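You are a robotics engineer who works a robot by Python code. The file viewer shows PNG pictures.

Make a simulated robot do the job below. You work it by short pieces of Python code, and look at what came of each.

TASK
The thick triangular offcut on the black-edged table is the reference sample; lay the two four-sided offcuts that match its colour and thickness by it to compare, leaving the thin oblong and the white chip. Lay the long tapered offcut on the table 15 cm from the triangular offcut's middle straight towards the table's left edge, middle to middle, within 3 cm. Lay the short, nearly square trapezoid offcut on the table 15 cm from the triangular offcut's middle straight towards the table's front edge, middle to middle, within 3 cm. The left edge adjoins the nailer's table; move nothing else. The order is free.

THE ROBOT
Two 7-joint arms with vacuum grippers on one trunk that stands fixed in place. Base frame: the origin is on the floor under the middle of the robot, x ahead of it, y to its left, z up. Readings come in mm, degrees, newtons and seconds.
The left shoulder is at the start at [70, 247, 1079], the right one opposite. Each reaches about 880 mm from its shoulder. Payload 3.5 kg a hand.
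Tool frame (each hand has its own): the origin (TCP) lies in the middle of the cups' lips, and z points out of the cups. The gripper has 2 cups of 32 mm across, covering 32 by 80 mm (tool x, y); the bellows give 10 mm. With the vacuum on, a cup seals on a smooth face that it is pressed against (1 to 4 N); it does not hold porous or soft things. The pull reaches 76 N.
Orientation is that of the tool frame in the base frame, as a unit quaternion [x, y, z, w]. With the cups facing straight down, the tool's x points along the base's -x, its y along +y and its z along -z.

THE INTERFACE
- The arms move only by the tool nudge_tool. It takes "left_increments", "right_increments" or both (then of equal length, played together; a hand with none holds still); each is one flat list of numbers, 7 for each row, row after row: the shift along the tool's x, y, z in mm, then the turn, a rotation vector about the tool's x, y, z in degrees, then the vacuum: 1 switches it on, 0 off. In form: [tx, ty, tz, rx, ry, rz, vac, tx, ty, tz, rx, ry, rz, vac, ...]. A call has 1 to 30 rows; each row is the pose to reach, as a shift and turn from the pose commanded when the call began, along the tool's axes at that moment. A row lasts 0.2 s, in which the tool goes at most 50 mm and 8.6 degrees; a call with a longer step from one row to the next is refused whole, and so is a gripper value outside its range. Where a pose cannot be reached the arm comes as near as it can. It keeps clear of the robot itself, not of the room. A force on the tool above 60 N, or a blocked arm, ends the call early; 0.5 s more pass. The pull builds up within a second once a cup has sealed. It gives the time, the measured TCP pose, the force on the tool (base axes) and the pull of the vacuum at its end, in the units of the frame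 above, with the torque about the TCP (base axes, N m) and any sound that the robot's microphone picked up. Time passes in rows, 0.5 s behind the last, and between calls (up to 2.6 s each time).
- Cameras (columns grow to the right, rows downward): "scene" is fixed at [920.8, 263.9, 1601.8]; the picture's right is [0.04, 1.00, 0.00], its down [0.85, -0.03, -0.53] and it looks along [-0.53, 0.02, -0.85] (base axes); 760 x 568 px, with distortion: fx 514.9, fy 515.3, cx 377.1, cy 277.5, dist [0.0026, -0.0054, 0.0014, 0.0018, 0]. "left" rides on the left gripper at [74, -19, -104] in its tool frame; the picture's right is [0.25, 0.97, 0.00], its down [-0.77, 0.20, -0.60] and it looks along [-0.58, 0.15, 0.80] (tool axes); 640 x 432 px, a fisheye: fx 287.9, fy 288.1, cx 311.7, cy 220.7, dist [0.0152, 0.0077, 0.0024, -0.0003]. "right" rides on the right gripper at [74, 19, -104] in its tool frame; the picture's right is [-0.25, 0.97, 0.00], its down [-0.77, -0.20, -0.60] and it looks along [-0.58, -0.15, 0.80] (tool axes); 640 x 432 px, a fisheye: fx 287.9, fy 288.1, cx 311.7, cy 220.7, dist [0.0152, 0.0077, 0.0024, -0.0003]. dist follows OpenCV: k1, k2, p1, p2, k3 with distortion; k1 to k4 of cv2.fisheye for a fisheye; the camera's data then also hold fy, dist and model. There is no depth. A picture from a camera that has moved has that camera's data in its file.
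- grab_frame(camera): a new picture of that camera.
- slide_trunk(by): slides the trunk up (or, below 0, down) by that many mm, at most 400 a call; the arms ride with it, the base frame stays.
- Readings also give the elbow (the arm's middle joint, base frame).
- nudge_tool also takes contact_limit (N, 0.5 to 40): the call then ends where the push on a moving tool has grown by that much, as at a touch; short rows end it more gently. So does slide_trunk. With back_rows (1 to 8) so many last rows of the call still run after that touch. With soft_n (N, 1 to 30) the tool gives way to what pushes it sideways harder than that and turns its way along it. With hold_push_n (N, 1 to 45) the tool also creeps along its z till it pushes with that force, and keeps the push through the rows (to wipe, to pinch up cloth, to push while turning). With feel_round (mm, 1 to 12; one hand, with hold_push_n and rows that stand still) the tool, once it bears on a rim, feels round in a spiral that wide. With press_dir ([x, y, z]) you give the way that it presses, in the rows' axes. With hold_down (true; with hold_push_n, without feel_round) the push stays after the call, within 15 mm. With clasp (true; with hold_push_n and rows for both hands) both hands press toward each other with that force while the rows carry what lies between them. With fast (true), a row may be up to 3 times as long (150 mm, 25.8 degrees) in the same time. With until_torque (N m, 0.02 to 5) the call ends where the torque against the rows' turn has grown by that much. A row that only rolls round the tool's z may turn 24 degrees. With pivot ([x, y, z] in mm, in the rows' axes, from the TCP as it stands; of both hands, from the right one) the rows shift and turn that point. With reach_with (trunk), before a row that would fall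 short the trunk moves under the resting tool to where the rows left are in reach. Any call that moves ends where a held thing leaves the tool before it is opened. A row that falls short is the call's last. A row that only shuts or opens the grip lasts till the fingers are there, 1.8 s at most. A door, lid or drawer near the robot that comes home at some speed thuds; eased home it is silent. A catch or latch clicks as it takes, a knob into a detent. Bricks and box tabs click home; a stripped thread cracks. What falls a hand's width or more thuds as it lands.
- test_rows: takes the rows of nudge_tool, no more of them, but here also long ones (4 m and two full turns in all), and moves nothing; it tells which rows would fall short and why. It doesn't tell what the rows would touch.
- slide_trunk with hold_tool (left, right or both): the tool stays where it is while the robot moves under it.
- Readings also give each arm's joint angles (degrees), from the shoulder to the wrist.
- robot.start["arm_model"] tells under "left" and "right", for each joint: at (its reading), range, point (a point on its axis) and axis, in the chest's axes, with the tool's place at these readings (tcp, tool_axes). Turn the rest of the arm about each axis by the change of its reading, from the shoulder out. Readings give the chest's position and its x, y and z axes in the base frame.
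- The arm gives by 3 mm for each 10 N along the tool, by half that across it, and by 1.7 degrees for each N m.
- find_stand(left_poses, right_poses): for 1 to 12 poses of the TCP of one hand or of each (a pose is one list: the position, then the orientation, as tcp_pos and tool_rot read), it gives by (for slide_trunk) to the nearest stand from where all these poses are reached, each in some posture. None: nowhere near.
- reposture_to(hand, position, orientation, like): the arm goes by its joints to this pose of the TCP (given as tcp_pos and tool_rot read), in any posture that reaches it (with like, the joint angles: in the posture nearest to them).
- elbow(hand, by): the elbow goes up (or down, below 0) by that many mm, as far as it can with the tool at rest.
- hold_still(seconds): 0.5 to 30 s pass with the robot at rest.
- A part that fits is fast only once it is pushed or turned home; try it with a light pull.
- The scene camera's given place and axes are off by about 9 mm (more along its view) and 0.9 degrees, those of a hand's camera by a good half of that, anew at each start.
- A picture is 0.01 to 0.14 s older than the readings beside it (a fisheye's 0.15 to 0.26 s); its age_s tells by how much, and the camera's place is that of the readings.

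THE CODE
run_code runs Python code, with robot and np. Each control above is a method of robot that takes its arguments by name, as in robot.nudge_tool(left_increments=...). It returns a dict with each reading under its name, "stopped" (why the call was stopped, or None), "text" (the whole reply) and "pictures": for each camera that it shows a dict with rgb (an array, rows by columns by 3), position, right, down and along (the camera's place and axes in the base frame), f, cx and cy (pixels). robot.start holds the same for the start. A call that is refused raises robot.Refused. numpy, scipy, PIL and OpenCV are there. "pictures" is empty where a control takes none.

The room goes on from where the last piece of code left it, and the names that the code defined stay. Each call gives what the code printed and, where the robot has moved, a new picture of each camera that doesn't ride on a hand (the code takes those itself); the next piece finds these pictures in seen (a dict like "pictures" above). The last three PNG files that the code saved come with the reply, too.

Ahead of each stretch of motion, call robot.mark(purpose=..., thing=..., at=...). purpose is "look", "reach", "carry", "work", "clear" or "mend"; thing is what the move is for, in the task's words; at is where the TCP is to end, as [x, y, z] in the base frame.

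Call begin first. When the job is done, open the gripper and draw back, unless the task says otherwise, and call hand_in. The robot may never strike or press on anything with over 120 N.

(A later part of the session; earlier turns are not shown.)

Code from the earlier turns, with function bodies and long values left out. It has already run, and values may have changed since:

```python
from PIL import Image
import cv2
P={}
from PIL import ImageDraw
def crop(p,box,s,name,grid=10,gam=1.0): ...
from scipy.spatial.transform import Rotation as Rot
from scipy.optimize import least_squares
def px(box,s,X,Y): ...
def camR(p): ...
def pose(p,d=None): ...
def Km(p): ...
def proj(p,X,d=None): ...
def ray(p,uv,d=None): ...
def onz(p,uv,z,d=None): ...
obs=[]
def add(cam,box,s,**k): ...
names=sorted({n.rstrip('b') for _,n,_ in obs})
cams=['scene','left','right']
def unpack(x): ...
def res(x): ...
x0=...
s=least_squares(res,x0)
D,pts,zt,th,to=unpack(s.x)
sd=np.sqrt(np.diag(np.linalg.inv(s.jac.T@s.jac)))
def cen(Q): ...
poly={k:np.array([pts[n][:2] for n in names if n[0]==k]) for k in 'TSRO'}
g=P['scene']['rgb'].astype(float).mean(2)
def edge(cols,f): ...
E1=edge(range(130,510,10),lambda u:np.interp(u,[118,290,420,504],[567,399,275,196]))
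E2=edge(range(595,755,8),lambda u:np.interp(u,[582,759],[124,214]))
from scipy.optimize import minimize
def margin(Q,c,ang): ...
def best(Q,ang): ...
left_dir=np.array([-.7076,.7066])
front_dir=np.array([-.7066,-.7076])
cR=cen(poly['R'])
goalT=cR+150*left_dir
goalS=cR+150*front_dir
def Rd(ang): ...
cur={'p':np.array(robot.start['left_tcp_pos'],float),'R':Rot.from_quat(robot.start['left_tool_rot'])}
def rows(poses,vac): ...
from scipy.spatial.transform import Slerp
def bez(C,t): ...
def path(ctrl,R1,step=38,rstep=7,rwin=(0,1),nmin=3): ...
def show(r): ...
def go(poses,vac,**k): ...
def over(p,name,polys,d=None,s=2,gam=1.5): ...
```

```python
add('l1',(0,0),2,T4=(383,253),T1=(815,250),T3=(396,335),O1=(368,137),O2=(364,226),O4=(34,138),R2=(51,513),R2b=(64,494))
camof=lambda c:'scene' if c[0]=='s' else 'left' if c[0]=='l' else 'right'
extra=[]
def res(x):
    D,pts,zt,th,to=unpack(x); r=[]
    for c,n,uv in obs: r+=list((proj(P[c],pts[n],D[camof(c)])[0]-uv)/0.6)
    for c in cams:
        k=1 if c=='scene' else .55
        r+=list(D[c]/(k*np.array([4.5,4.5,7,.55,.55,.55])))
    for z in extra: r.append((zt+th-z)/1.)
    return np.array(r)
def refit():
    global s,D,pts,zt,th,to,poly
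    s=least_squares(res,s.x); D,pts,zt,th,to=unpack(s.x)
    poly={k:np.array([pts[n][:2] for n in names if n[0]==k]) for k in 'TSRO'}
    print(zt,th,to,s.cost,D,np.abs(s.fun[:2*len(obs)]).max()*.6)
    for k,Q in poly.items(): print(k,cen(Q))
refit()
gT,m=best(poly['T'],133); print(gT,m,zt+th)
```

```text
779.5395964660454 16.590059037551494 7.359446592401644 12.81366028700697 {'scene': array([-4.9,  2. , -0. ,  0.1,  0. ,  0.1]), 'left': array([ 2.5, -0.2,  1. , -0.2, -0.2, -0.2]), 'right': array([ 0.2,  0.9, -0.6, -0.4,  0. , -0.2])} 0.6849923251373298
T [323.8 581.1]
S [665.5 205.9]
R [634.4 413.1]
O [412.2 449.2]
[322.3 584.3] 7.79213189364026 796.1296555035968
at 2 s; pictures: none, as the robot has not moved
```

```python
robot.mark(purpose='reach',thing='long tapered offcut',at=[322.5,584.5,795])
r=go(path([[322.8,584.8,830],[322.8,584.8,806]],Rd(133),nmin=3),0)
r=go([([322.8,584.8,z],Rd(133)) for z in np.arange(803,784,-3.)],1,contact_limit=5)
```

```text
clock: 3.6
left_tcp_pos: [323.2, 586.1, 805.8]
left_tool_rot: [-0.366, 0.931, -0.002, -0.002]
left_wrist_force: [-1.4, 0.9, 0.2]
left_wrist_torque: [-0.03, -0.01, 0.01]
left_pull: 0.0
left_joint angles: [123.8, 19.6, -60.3, 112.0, -41.0, -16.0, 3.1]
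left_elbow: [347.3, 391.3, 1245.2]
right_tcp_pos: [458.1, 34.8, 1084.3]
right_tool_rot: [0.0, 1.0, 0.0, 0.001]
right_wrist_force: [0.0, -0.1, -0.8]
right_wrist_torque: [0.0, 0.0, -0.01]
right_pull: 0.1
right_joint angles: [144.0, -2.9, 64.9, 87.9, 63.3, -54.9, 1.8]
right_elbow: [289.2, -202.5, 1357.0]
left joints allow a turn about the tool's z of: [180.0, -180.0]
trunk travel left (down, up): [-575.0, 265.0]
chest position: [-0.4, -1.0, 1078.8]
chest axes: [[1.0, 0.0, -0.0001], [0.0, 1.0, -0.0001], [0.0001, 0.0001, 1.0]]
clock: 5.1
left_tcp_pos: [321.6, 585.1, 797.3]
left_tool_rot: [-0.366, 0.931, 0.0, 0.0]
left_wrist_force: [0.3, -0.3, 0.4]
left_wrist_torque: [-0.03, -0.03, -0.04]
left_pull: 75.7
left_joint angles: [123.0, 20.0, -59.5, 111.9, -40.5, -14.8, 3.1]
left_elbow: [350.6, 390.4, 1246.0]
right_tcp_pos: [457.8, 34.2, 1084.4]
right_tool_rot: [0.0, 1.0, 0.001, 0.001]
right_wrist_force: [0.4, 1.2, -1.2]
right_wrist_torque: [0.0, -0.03, -0.04]
right_pull: 0.1
right_joint angles: [144.0, -2.9, 64.8, 87.9, 63.3, -54.9, 1.8]
right_elbow: [289.5, -198.8, 1358.8]
left joints allow a turn about the tool's z of: [180.0, -180.0]
trunk travel left (down, up): [-575.0, 265.0]
chest position: [-0.6, -1.0, 1079.7]
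chest axes: [[1.0, 0.0, 0.0001], [0.0, 1.0, 0.0004], [-0.0001, -0.0004, 1.0]]
stopped in row 5 (left hand): the force on the tool changed by as much as was asked; the commanded pose now lies on the row's line, as far along as the tool got
at 5 s; pictures: scene
```

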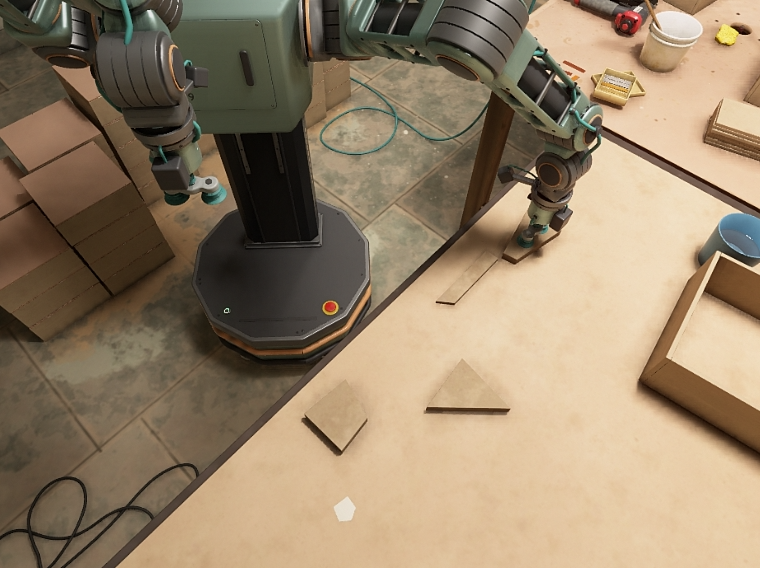

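```python
cur['p']=np.array([322.8,584.8,cur['p'][2]])
offT=np.array(r['left_tcp_pos'][:2])-cen(poly['T'])
cR=cen(poly['R']); goalT=cR+150*left_dir; goalS=cR+150*front_dir
t=goalT+offT; print(t)
robot.mark(purpose='carry',thing='long tapered offcut',at=[float(t[0]),float(t[1]),797])
r=go(path([[322.8,584.8,870],[360,575,865],[t[0]-35,t[1]+10,865],[t[0],t[1],870],[t[0],t[1],808]],Rd(133),step=34),1)
P['l2']=robot.grab_frame(camera='left')['pictures']['left']
over(P['l2'],'a.png',[np.array([pts[n] for n in names if n[0]!='T']),np.c_[poly['T']-cen(poly['T'])-offT+np.array(r['left_tcp_pos'][:2]),[r['left_tcp_pos'][2]]*4]],D['left'])
```

```text
[526.  523.1]
clock: 8.0
left_tcp_pos: [524.2, 523.8, 808.1]
left_tool_rot: [-0.365, 0.931, 0.001, -0.001]
left_wrist_force: [-0.5, 0.4, -1.1]
left_wrist_torque: [0.0, -0.02, 0.01]
left_pull: 75.4
left_joint angles: [118.5, 12.0, -41.8, 85.8, -36.7, -31.3, 32.1]
left_elbow: [384.6, 340.3, 1224.2]
right_tcp_pos: [458.1, 34.5, 1084.3]
right_tool_rot: [0.0, 1.0, 0.001, 0.001]
right_wrist_force: [0.4, 0.1, 0.4]
right_wrist_torque: [0.03, -0.03, 0.02]
right_pull: 0.1
right_joint angles: [143.9, -2.9, 64.9, 88.0, 63.3, -54.7, 1.9]
right_elbow: [288.7, -199.5, 1360.9]
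left joints allow a turn about the tool's z of: [220.0, -190.0]
trunk travel left (down, up): [-575.0, 265.0]
chest position: [-1.3, 0.0, 1080.0]
chest axes: [[1.0, 0.0, -0.0002], [0.0, 1.0, 0.0001], [0.0002, -0.0001, 1.0]]
at 8 s; pictures: scene, a.png
```

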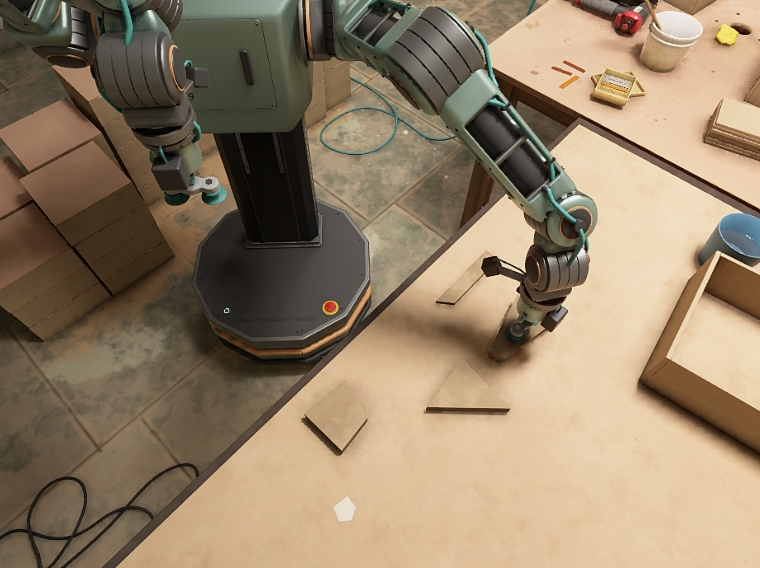

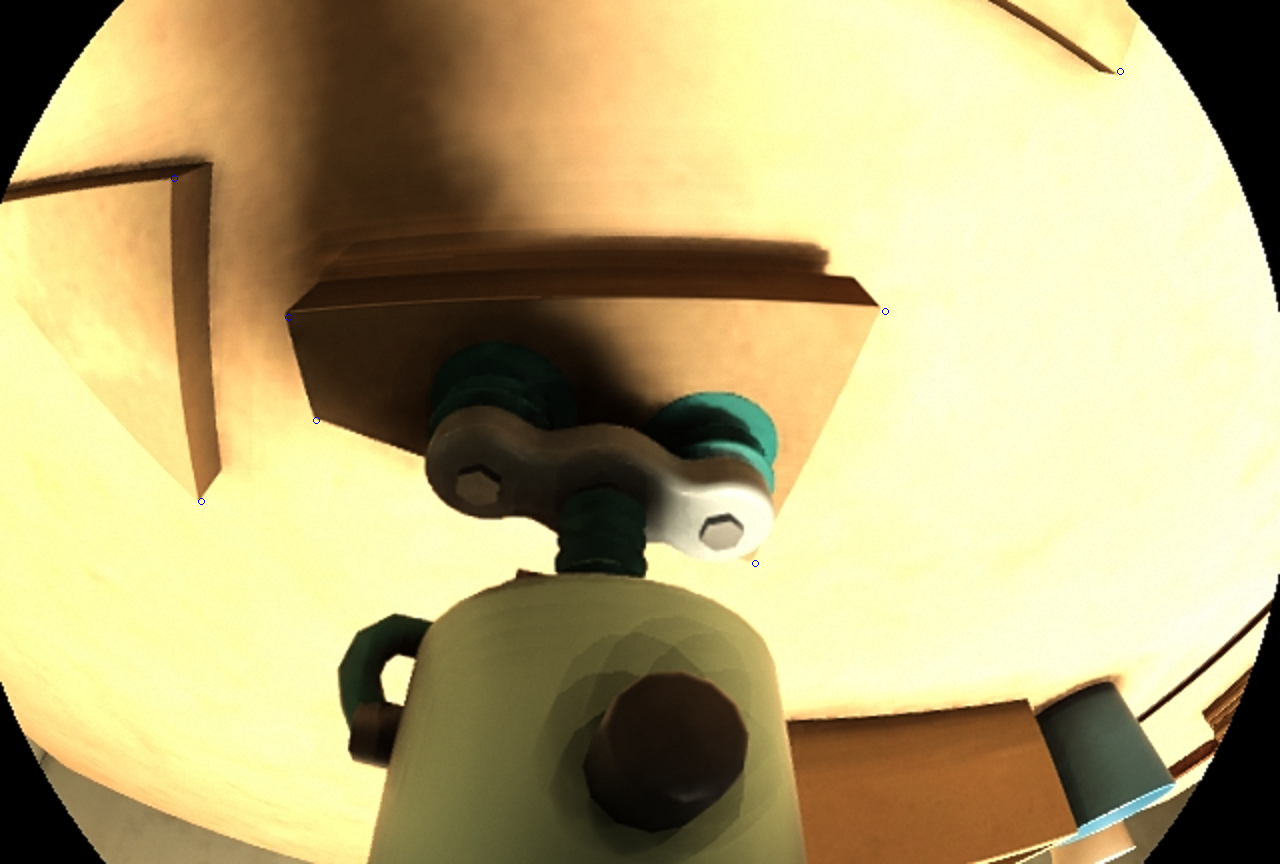

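```python
r=go([([t[0],t[1],z],Rd(133)) for z in np.arange(805,786,-3.)],1,contact_limit=4)
```

```text
clock: 9.5
left_tcp_pos: [524.4, 521.6, 798.3]
left_tool_rot: [-0.366, 0.931, 0.0, 0.0]
left_wrist_force: [0.1, 0.6, -0.1]
left_wrist_torque: [-0.04, -0.04, 0.0]
left_pull: 75.7
left_joint angles: [117.4, 12.2, -41.1, 85.6, -36.3, -30.3, 32.2]
left_elbow: [388.8, 341.2, 1216.7]
right_tcp_pos: [457.9, 34.4, 1084.3]
right_tool_rot: [0.0, 1.0, 0.001, 0.001]
right_wrist_force: [-1.1, -0.3, 0.0]
right_wrist_torque: [-0.03, 0.03, 0.04]
right_pull: 0.0
right_joint angles: [143.9, -2.9, 64.9, 88.0, 63.3, -54.8, 1.9]
right_elbow: [288.7, -199.5, 1360.9]
left joints allow a turn about the tool's z of: [230.0, -190.0]
trunk travel left (down, up): [-576.0, 264.0]
chest position: [-1.5, -0.2, 1079.9]
chest axes: [[1.0, 0.0, 0.0], [0.0, 1.0, 0.0003], [0.0, -0.0003, 1.0]]
stopped in row 5 (left hand): the force on the tool changed by as much as was asked; the commanded pose now lies on the row's line, as far along as the tool got
at 10 s; pictures: scene
```

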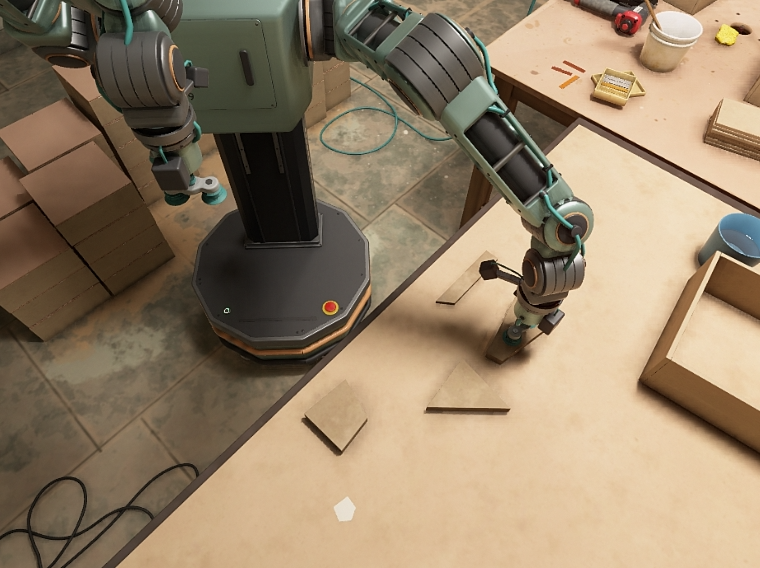

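```python
cur['p']=np.array([t[0],t[1],cur['p'][2]])
gS,m=best(poly['S'],179); print(gS,m)
robot.mark(purpose='clear',thing='long tapered offcut',at=[float(t[0]),float(t[1]),815])
p0=cur['p'].copy()
r=go([(p0,Rd(133)),(p0,Rd(133)),(p0+[0,0,5],Rd(133)),(p0+[0,0,18],Rd(133))],0)
assert r['left_pull']<2
robot.mark(purpose='reach',thing='short, nearly square trapezoid offcut',at=[float(gS[0]),float(gS[1]),797])
r=go(path([[t[0],t[1],890],[gS[0]-25,gS[1]+60,890],[gS[0],gS[1],885],[gS[0],gS[1],845]],Rd(179),rwin=(.08,.92),step=42),0)
P['l3']=robot.grab_frame(camera='left')['pictures']['left']
over(P['l3'],'a.png',[np.array([pts[n] for n in names if n[0]!='T'])],D['left'])
```

```text
[666.  209.9] 5.377742554120669
clock: 11.0
left_tcp_pos: [526.7, 522.7, 816.7]
left_tool_rot: [-0.366, 0.931, 0.0, 0.0]
left_wrist_force: [0.9, -0.2, 0.5]
left_wrist_torque: [0.01, -0.01, -0.01]
left_pull: 0.0
left_joint angles: [119.7, 11.7, -42.0, 86.5, -36.6, -31.8, 32.0]
left_elbow: [383.2, 339.3, 1232.3]
right_tcp_pos: [458.0, 34.8, 1084.3]
right_tool_rot: [0.0, 1.0, 0.0, 0.001]
right_wrist_force: [-0.1, 0.7, 0.3]
right_wrist_torque: [0.01, 0.0, 0.0]
right_pull: 0.1
right_joint angles: [143.9, -2.9, 64.9, 88.0, 63.3, -54.8, 1.9]
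right_elbow: [288.7, -199.5, 1360.9]
left joints allow a turn about the tool's z of: [220.0, -190.0]
trunk travel left (down, up): [-576.0, 264.0]
chest position: [-1.4, 0.3, 1080.0]
chest axes: [[1.0, 0.0, -0.0001], [0.0, 1.0, -0.0001], [0.0001, 0.0001, 1.0]]
clock: 14.1
left_tcp_pos: [665.3, 209.2, 843.7]
left_tool_rot: [-0.702, 0.713, 0.001, 0.001]
left_wrist_force: [0.1, 0.4, 0.4]
left_wrist_torque: [0.0, 0.0, 0.01]
left_pull: 0.0
left_joint angles: [119.7, -6.8, -6.6, 70.9, -13.4, -48.3, 101.8]
left_elbow: [392.6, 206.4, 1226.5]
right_tcp_pos: [458.0, 34.8, 1084.3]
right_tool_rot: [0.0, 1.0, 0.0, 0.001]
right_wrist_force: [0.9, -0.5, 0.4]
right_wrist_torque: [0.02, 0.03, -0.03]
right_pull: 0.0
right_joint angles: [144.0, -2.9, 64.8, 87.9, 63.3, -54.9, 1.8]
right_elbow: [290.2, -198.1, 1359.4]
left joints allow a turn about the tool's z of: [320.0, -130.0]
trunk travel left (down, up): [-576.0, 264.0]
chest position: [0.3, 0.9, 1079.8]
chest axes: [[1.0, 0.0, -0.0001], [0.0, 1.0, -0.0001], [0.0001, 0.0001, 1.0]]
at 14 s; pictures: scene, a.png
```

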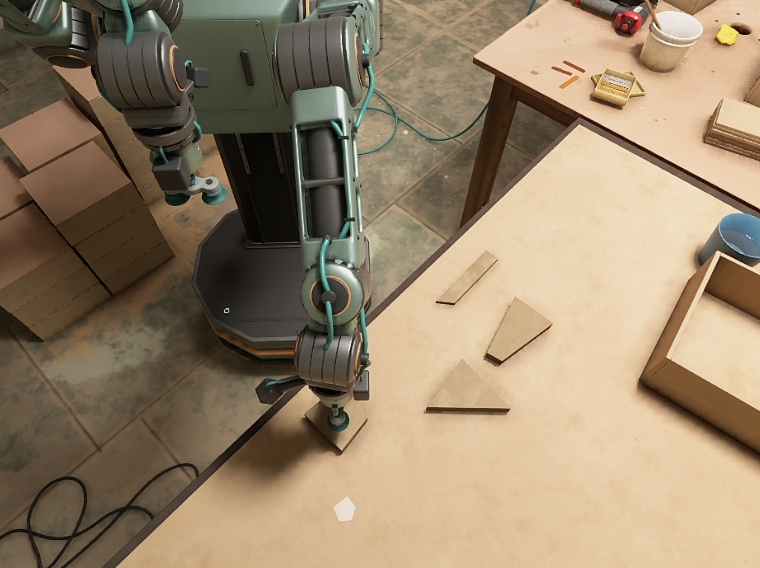

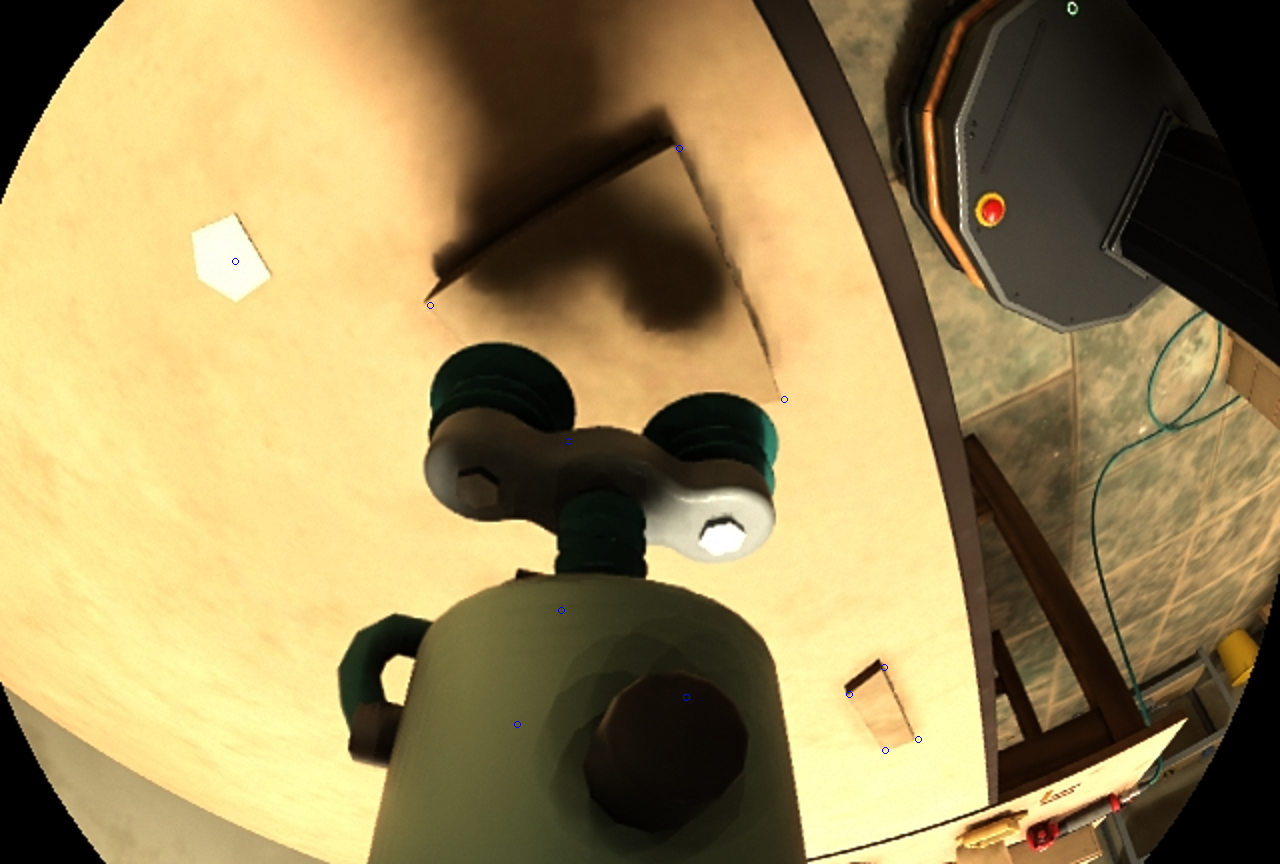

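```python
add('l3',(0,0),2,S3=(424,301),S4=(677,146),S1=(780,400),C=(230,257),O4=(882,667),O3=(846,693))
add('l2',(0,0),2,R1=(172,178),R2=(200,500),R1b=(212,163),R2b=(221,469))
extra=[797.5]
refit()
gS,m=best(poly['S'],179); print(gS,m,zt+th,poly['S'])
for uv in [(424,301),(677,146),(780,400)]: print(onz(P['l3'],px((0,0),2,*uv),797.5,D['left']))
```

```text
780.5686771431454 16.623997707106515 7.1271815287147735 18.72962611464745 {'scene': array([-5. ,  2.5, -3.5,  0.2,  0. ,  0.2]), 'left': array([ 2.9,  0.9, -0.1, -0.2, -0.2, -0.2]), 'right': array([ 0.4,  1.2, -1.7, -0.5, -0. , -0.1])} 0.9363653282387077
T [323.9 581.6]
S [666.6 205.8]
R [635.5 413.1]
O [412.8 449.5]
[667.4 209.5] 5.472006268755418 797.1926748502518 [[609.1 218. ]
 [673.5 251.2]
 [723.6 210.6]
 [663.4 151.6]]
[723.6 210.4 797.5]
[663.3 151.6 797.5]
[609.1 218.3 797.5]
at 14 s; pictures: none, as the robot has not moved
```

```python
robot.mark(purpose='reach',thing='short, nearly square trapezoid offcut',at=[667.8,209.8,797])
r=go(path([[667.9,209.9,825],[667.9,209.9,806]],Rd(179),nmin=3),0)
r=go([([667.9,209.9,z],Rd(179)) for z in np.arange(803,784,-3.)],1,contact_limit=5)
```

```text
clock: 15.1
left_tcp_pos: [670.0, 210.0, 805.2]
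left_tool_rot: [-0.701, 0.713, 0.001, 0.001]
left_wrist_force: [-0.1, -0.5, -0.9]
left_wrist_torque: [0.01, -0.03, 0.0]
left_pull: 0.1
left_joint angles: [114.8, -6.5, -6.6, 68.1, -12.3, -46.1, 101.2]
left_elbow: [405.8, 208.8, 1201.9]
right_tcp_pos: [458.1, 34.7, 1084.3]
right_tool_rot: [0.0, 1.0, 0.0, 0.001]
right_wrist_force: [0.5, -0.1, -0.5]
right_wrist_torque: [0.04, 0.03, 0.0]
right_pull: 0.0
right_joint angles: [144.0, -2.9, 64.9, 87.9, 63.3, -54.9, 1.8]
right_elbow: [287.5, -201.7, 1359.5]
left joints allow a turn about the tool's z of: [320.0, -140.0]
trunk travel left (down, up): [-576.0, 264.0]
chest position: [0.4, 0.9, 1079.8]
chest axes: [[1.0, 0.0, -0.0002], [0.0, 1.0, -0.0001], [0.0002, 0.0001, 1.0]]
clock: 16.6
left_tcp_pos: [667.8, 209.9, 797.5]
left_tool_rot: [-0.701, 0.713, 0.001, 0.0]
left_wrist_force: [0.1, 0.6, 0.5]
left_wrist_torque: [-0.03, 0.01, 0.0]
left_pull: 75.2
left_joint angles: [114.0, -6.5, -6.4, 68.0, -12.0, -45.5, 101.0]
left_elbow: [410.5, 210.1, 1197.6]
right_tcp_pos: [457.8, 34.5, 1084.4]
right_tool_rot: [0.0, 1.0, 0.001, 0.001]
right_wrist_force: [-0.6, 0.2, 0.3]
right_wrist_torque: [0.0, -0.01, 0.02]
right_pull: 0.1
right_joint angles: [144.0, -2.9, 64.8, 87.9, 63.3, -54.9, 1.8]
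right_elbow: [287.5, -201.7, 1359.5]
left joints allow a turn about the tool's z of: [320.0, -140.0]
trunk travel left (down, up): [-575.0, 265.0]
chest position: [0.1, 0.7, 1079.7]
chest axes: [[1.0, 0.0, 0.0001], [0.0, 1.0, 0.0001], [-0.0001, -0.0001, 1.0]]
stopped in row 5 (left hand): the force on the tool changed by as much as was asked; the commanded pose now lies on the row's line, as far along as the tool got
at 17 s; pictures: scene
```

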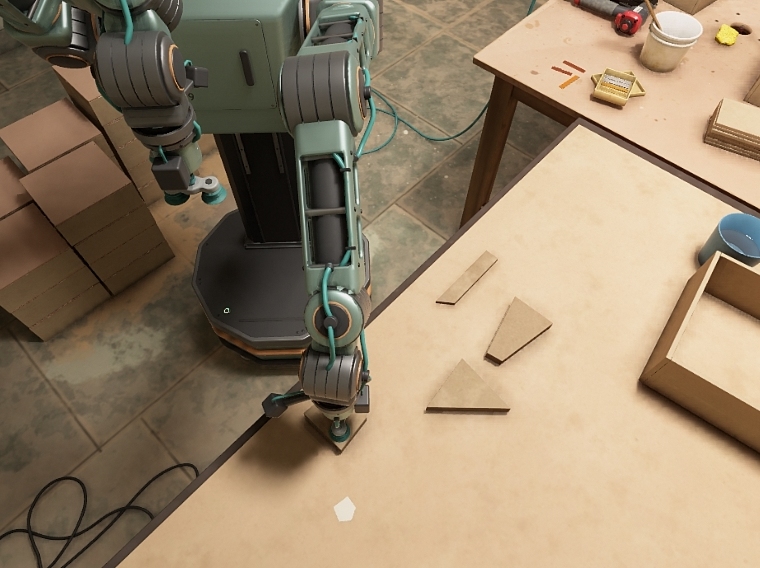

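```python
cur['p']=np.array([667.9,209.9,cur['p'][2]])
offS=np.array(r['left_tcp_pos'][:2])-cen(poly['S'])
E1=edge(range(130,510,10),lambda u:np.interp(u,[118,290,420,504],[567,399,275,196]))
m_=E1.mean(0); vt=np.linalg.svd(E1-m_)[2]; left_dir=vt[0]*np.sign(vt[0][1]); front_dir=np.array([-left_dir[1],left_dir[0]])
cR=cen(poly['R']); goalS=cR+150*front_dir; t=goalS+offS
print(left_dir*100,front_dir*100,t,'edge clearance',((m_-(poly['S']-cen(poly['S'])+goalS))@front_dir))
robot.mark(purpose='carry',thing='short, nearly square trapezoid offcut',at=[float(t[0]),float(t[1]),797])
r=go(path([[667.9,209.9,865],[645,226,855],[t[0]+22,t[1]-16,855],[t[0],t[1],862],[t[0],t[1],808]],Rd(179),step=34),1)
P['l4']=robot.grab_frame(camera='left')['pictures']['left']
over(P['l4'],'a.png',[np.array([pts[n] for n in names if n[0] not in 'TS']),np.c_[poly['S']-cen(poly['S'])-offS+np.array(r['left_tcp_pos'][:2]),[r['left_tcp_pos'][2]]*4]],D['left'])
```

```text
[-70.7  70.7] [-70.7 -70.7] [530.6 311.1] edge clearance [22.5 91.6 98.3 13.9]
clock: 19.0
left_tcp_pos: [528.7, 311.1, 807.6]
left_tool_rot: [-0.701, 0.713, 0.001, 0.001]
left_wrist_force: [-0.6, -0.4, -1.2]
left_wrist_torque: [0.04, 0.03, 0.0]
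left_pull: 75.6
left_joint angles: [128.9, -2.4, -15.5, 104.7, -14.7, -24.7, 87.3]
left_elbow: [365.7, 235.9, 1280.0]
right_tcp_pos: [457.9, 34.7, 1084.4]
right_tool_rot: [0.0, 1.0, 0.0, 0.001]
right_wrist_force: [0.8, 0.0, 0.0]
right_wrist_torque: [0.01, -0.03, -0.01]
right_pull: 0.1
right_joint angles: [144.1, -2.9, 64.8, 87.9, 63.3, -54.9, 1.8]
right_elbow: [290.9, -199.6, 1360.3]
left joints allow a turn about the tool's z of: [190.0, -100.0]
trunk travel left (down, up): [-575.0, 265.0]
chest position: [0.2, 0.9, 1079.5]
chest axes: [[1.0, 0.0, 0.0], [0.0, 1.0, -0.0001], [0.0, 0.0001, 1.0]]
at 19 s; pictures: scene, a.png
```

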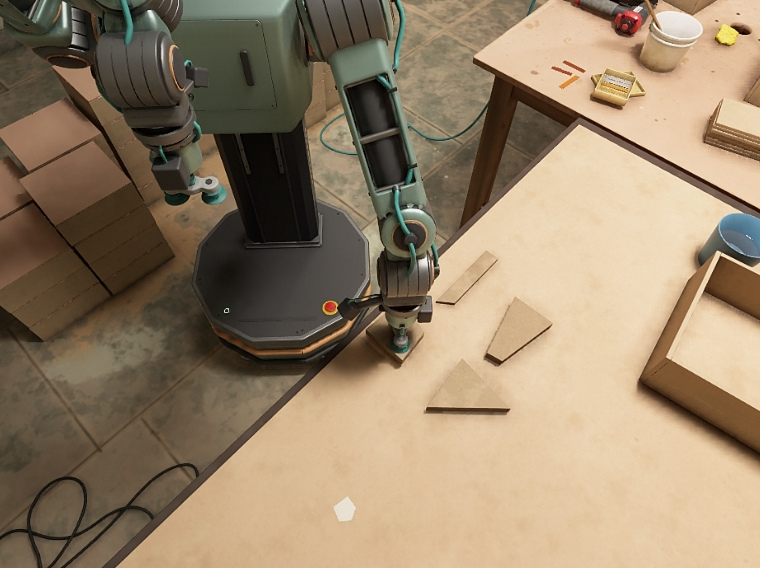

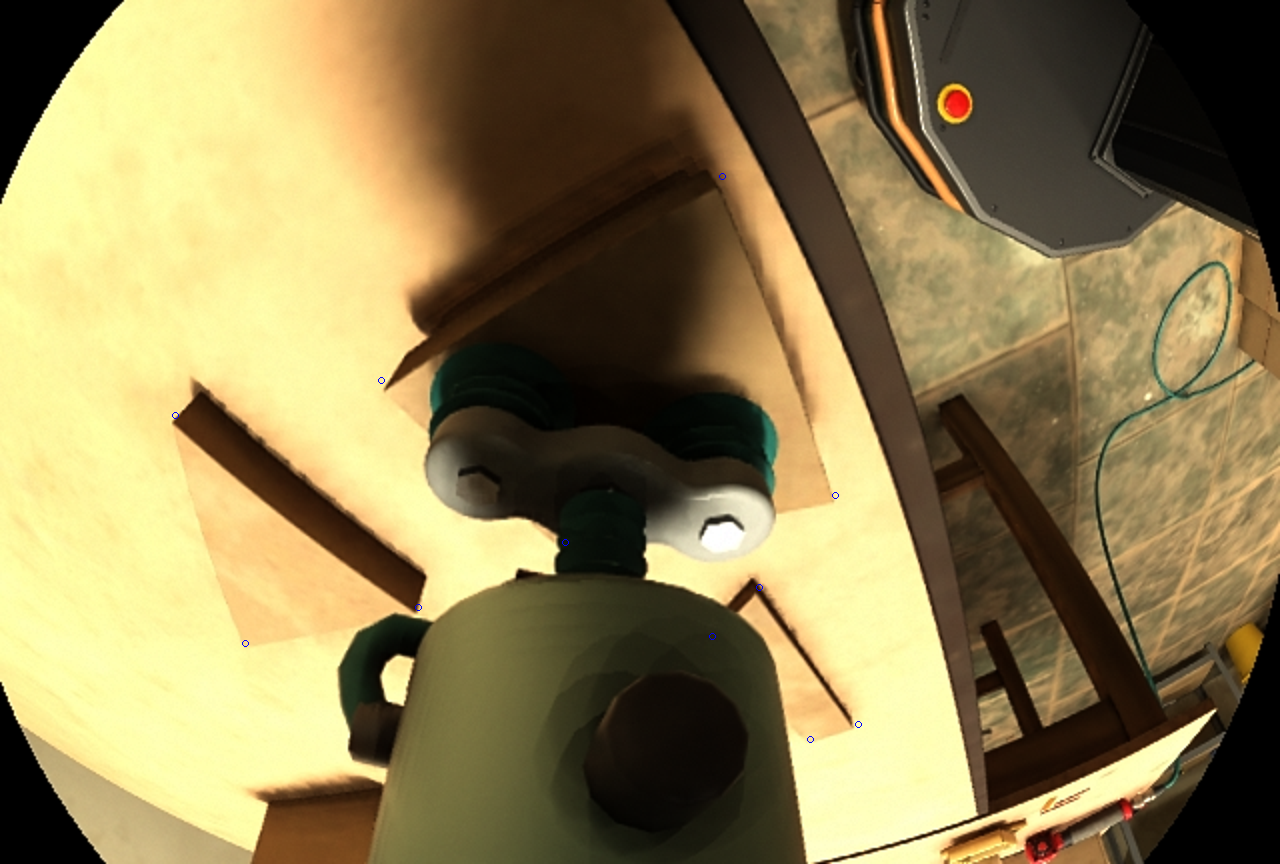

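```python
r=go([([t[0]+.5,t[1]+.5,z],Rd(179)) for z in np.arange(805,786,-3.)],1,contact_limit=4)
```

```text
clock: 20.5
left_tcp_pos: [530.6, 312.3, 798.8]
left_tool_rot: [-0.701, 0.713, 0.001, 0.0]
left_wrist_force: [0.1, 1.2, 0.0]
left_wrist_torque: [-0.01, 0.01, -0.03]
left_pull: 75.3
left_joint angles: [127.5, -2.1, -15.3, 104.1, -14.5, -24.0, 87.2]
left_elbow: [372.9, 242.4, 1270.6]
right_tcp_pos: [457.8, 34.5, 1084.4]
right_tool_rot: [0.0, 1.0, 0.001, 0.001]
right_wrist_force: [0.1, -1.0, 0.2]
right_wrist_torque: [0.0, 0.02, -0.05]
right_pull: 0.1
right_joint angles: [144.1, -2.9, 64.8, 87.9, 63.3, -54.9, 1.8]
right_elbow: [290.9, -199.6, 1360.3]
left joints allow a turn about the tool's z of: [190.0, -100.0]
trunk travel left (down, up): [-575.0, 265.0]
chest position: [0.1, 0.6, 1079.4]
chest axes: [[1.0, 0.0, 0.0001], [0.0, 1.0, 0.0002], [-0.0001, -0.0002, 1.0]]
stopped in row 5 (left hand): the force on the tool changed by as much as was asked; the commanded pose now lies on the row's line, as far along as the tool got
at 20 s; pictures: scene
```

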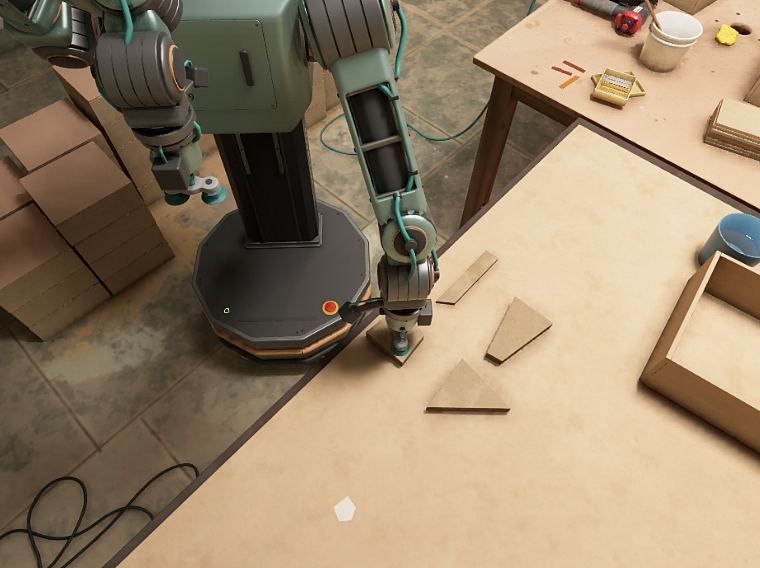

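```python
cur['p']=np.array([t[0]+.5,t[1]+.5,cur['p'][2]]); p0=cur['p'].copy()
end=[490,320,960]
robot.mark(purpose='clear',thing='short, nearly square trapezoid offcut',at=end)
ps=[(p0,Rd(179)),(p0,Rd(179))]+path([[p0[0],p0[1],890],end],Rd(179),step=36)
print(robot.test_rows(left_increments=rows(ps,0))['text'])
r=go(ps,0)
P['s2']=robot.grab_frame(camera='scene')['pictures']['scene']
crop(P['s2'],(350,240,570,430),6,'a.png')
```

```text
every row is in reach
clock: 22.9
left_tcp_pos: [489.2, 319.4, 960.7]
left_tool_rot: [-0.701, 0.713, 0.0, 0.001]
left_wrist_force: [0.7, 0.1, -0.3]
left_wrist_torque: [0.02, 0.0, -0.01]
left_pull: 0.1
left_joint angles: [151.7, -4.5, -19.3, 113.2, -16.6, -39.7, 84.7]
left_elbow: [263.8, 231.4, 1377.8]
right_tcp_pos: [457.7, 34.8, 1084.4]
right_tool_rot: [0.0, 1.0, 0.0, 0.001]
right_wrist_force: [0.2, -0.3, 0.4]
right_wrist_torque: [-0.01, 0.0, -0.01]
right_pull: 0.1
right_joint angles: [144.0, -2.9, 64.8, 87.9, 63.3, -54.9, 1.8]
right_elbow: [290.9, -199.6, 1360.3]
left joints allow a turn about the tool's z of: [140.0, -100.0]
trunk travel left (down, up): [-575.0, 265.0]
chest position: [-0.0, 0.9, 1079.7]
chest axes: [[1.0, 0.0, 0.0002], [0.0, 1.0, -0.0001], [-0.0002, 0.0001, 1.0]]
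at 23 s; pictures: scene, a.png
```

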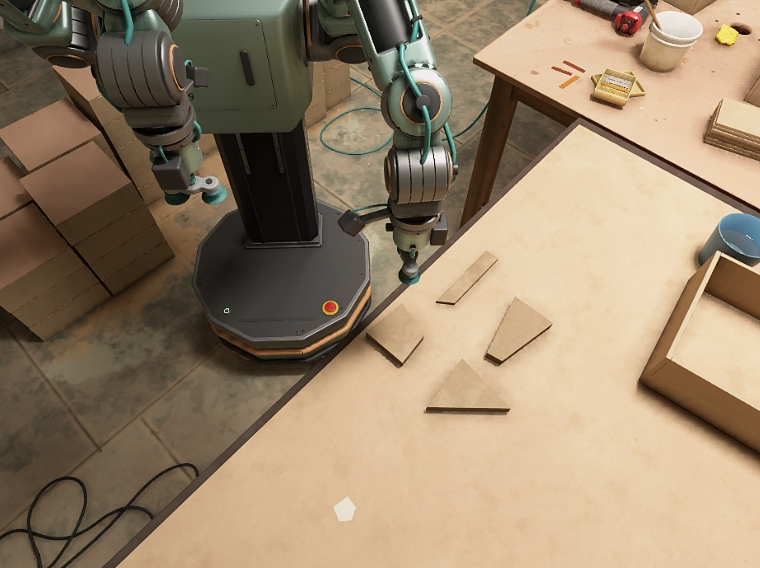

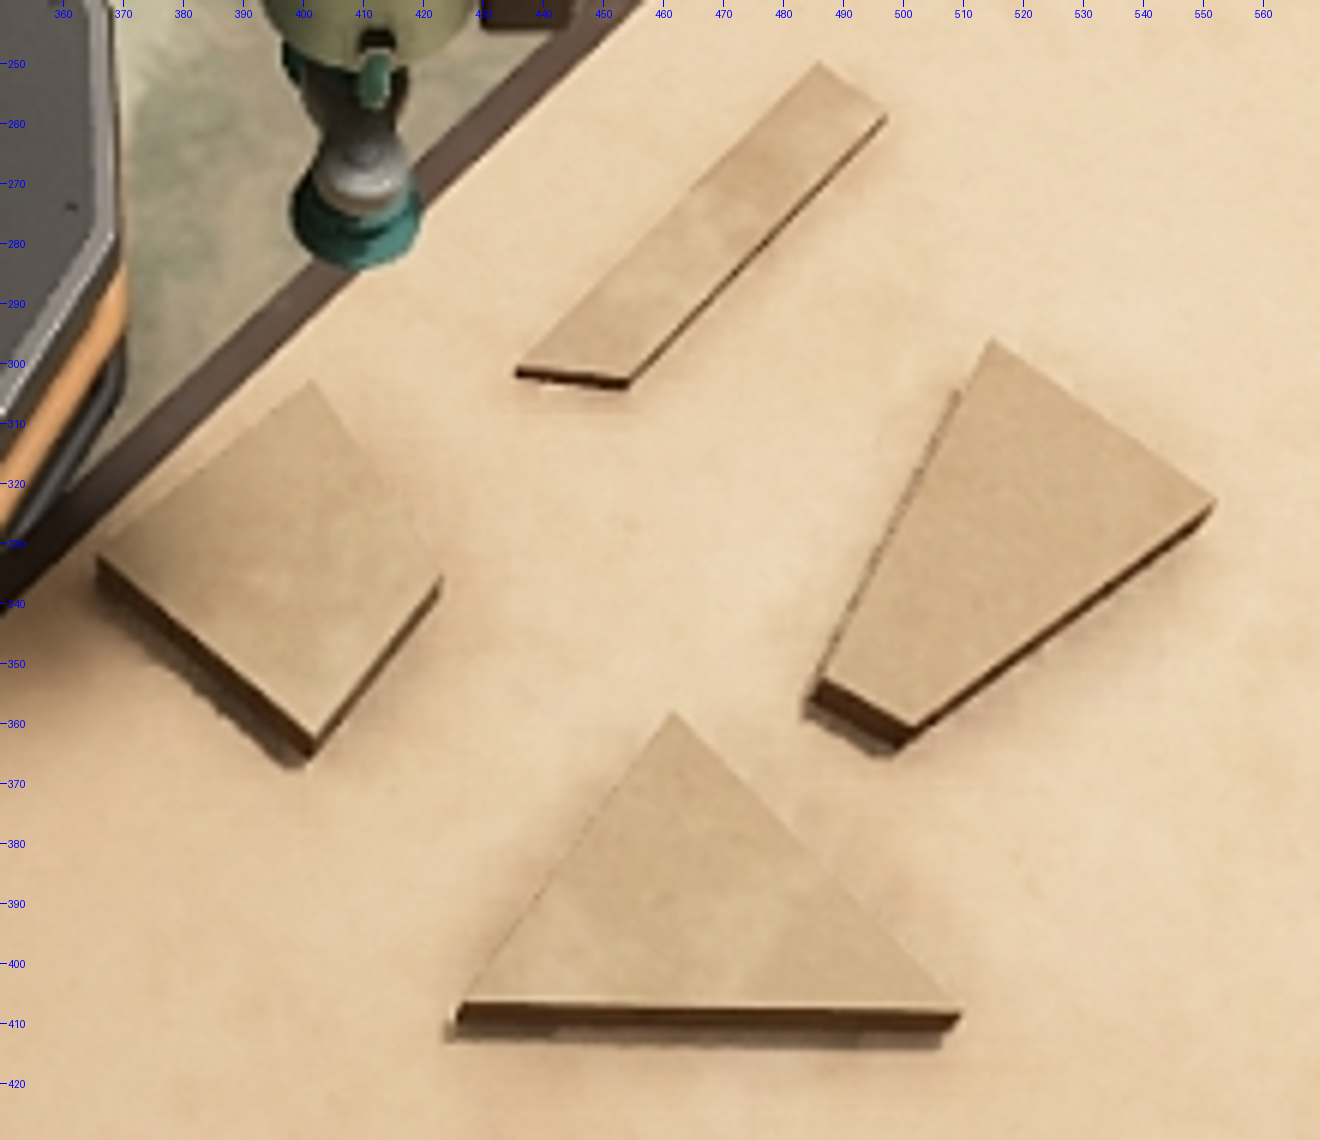

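```python
F={'R':[(673,709),(963,1011),(462,1001)],'T':[(992,338),(1217,501),(915,727),(823,675)],'S':[(311,377),(443,573),(315,741),(98,552)]}
Q={k:np.array([onz(P['s2'],px((350,240),6,*u),zt+th,D['scene'])[:2] for u in v]) for k,v in F.items()}
for k in Q:
    d=cen(Q[k])-cen(Q['R']); print(k,cen(Q[k]),'left',round(d@left_dir,1),'front',round(d@front_dir,1))
print(cen(poly['R']))
```

```text
R [635.2 413.3] left 0.0 front 0.0
T [527.2 517.2] left 149.8 front 2.9
S [526.4 307.4] left 2.0 front 151.8
[635.5 413.1]
at 23 s; pictures: none, as the robot has not moved
```

Request:
hand_in()

```text
Handed in.
```

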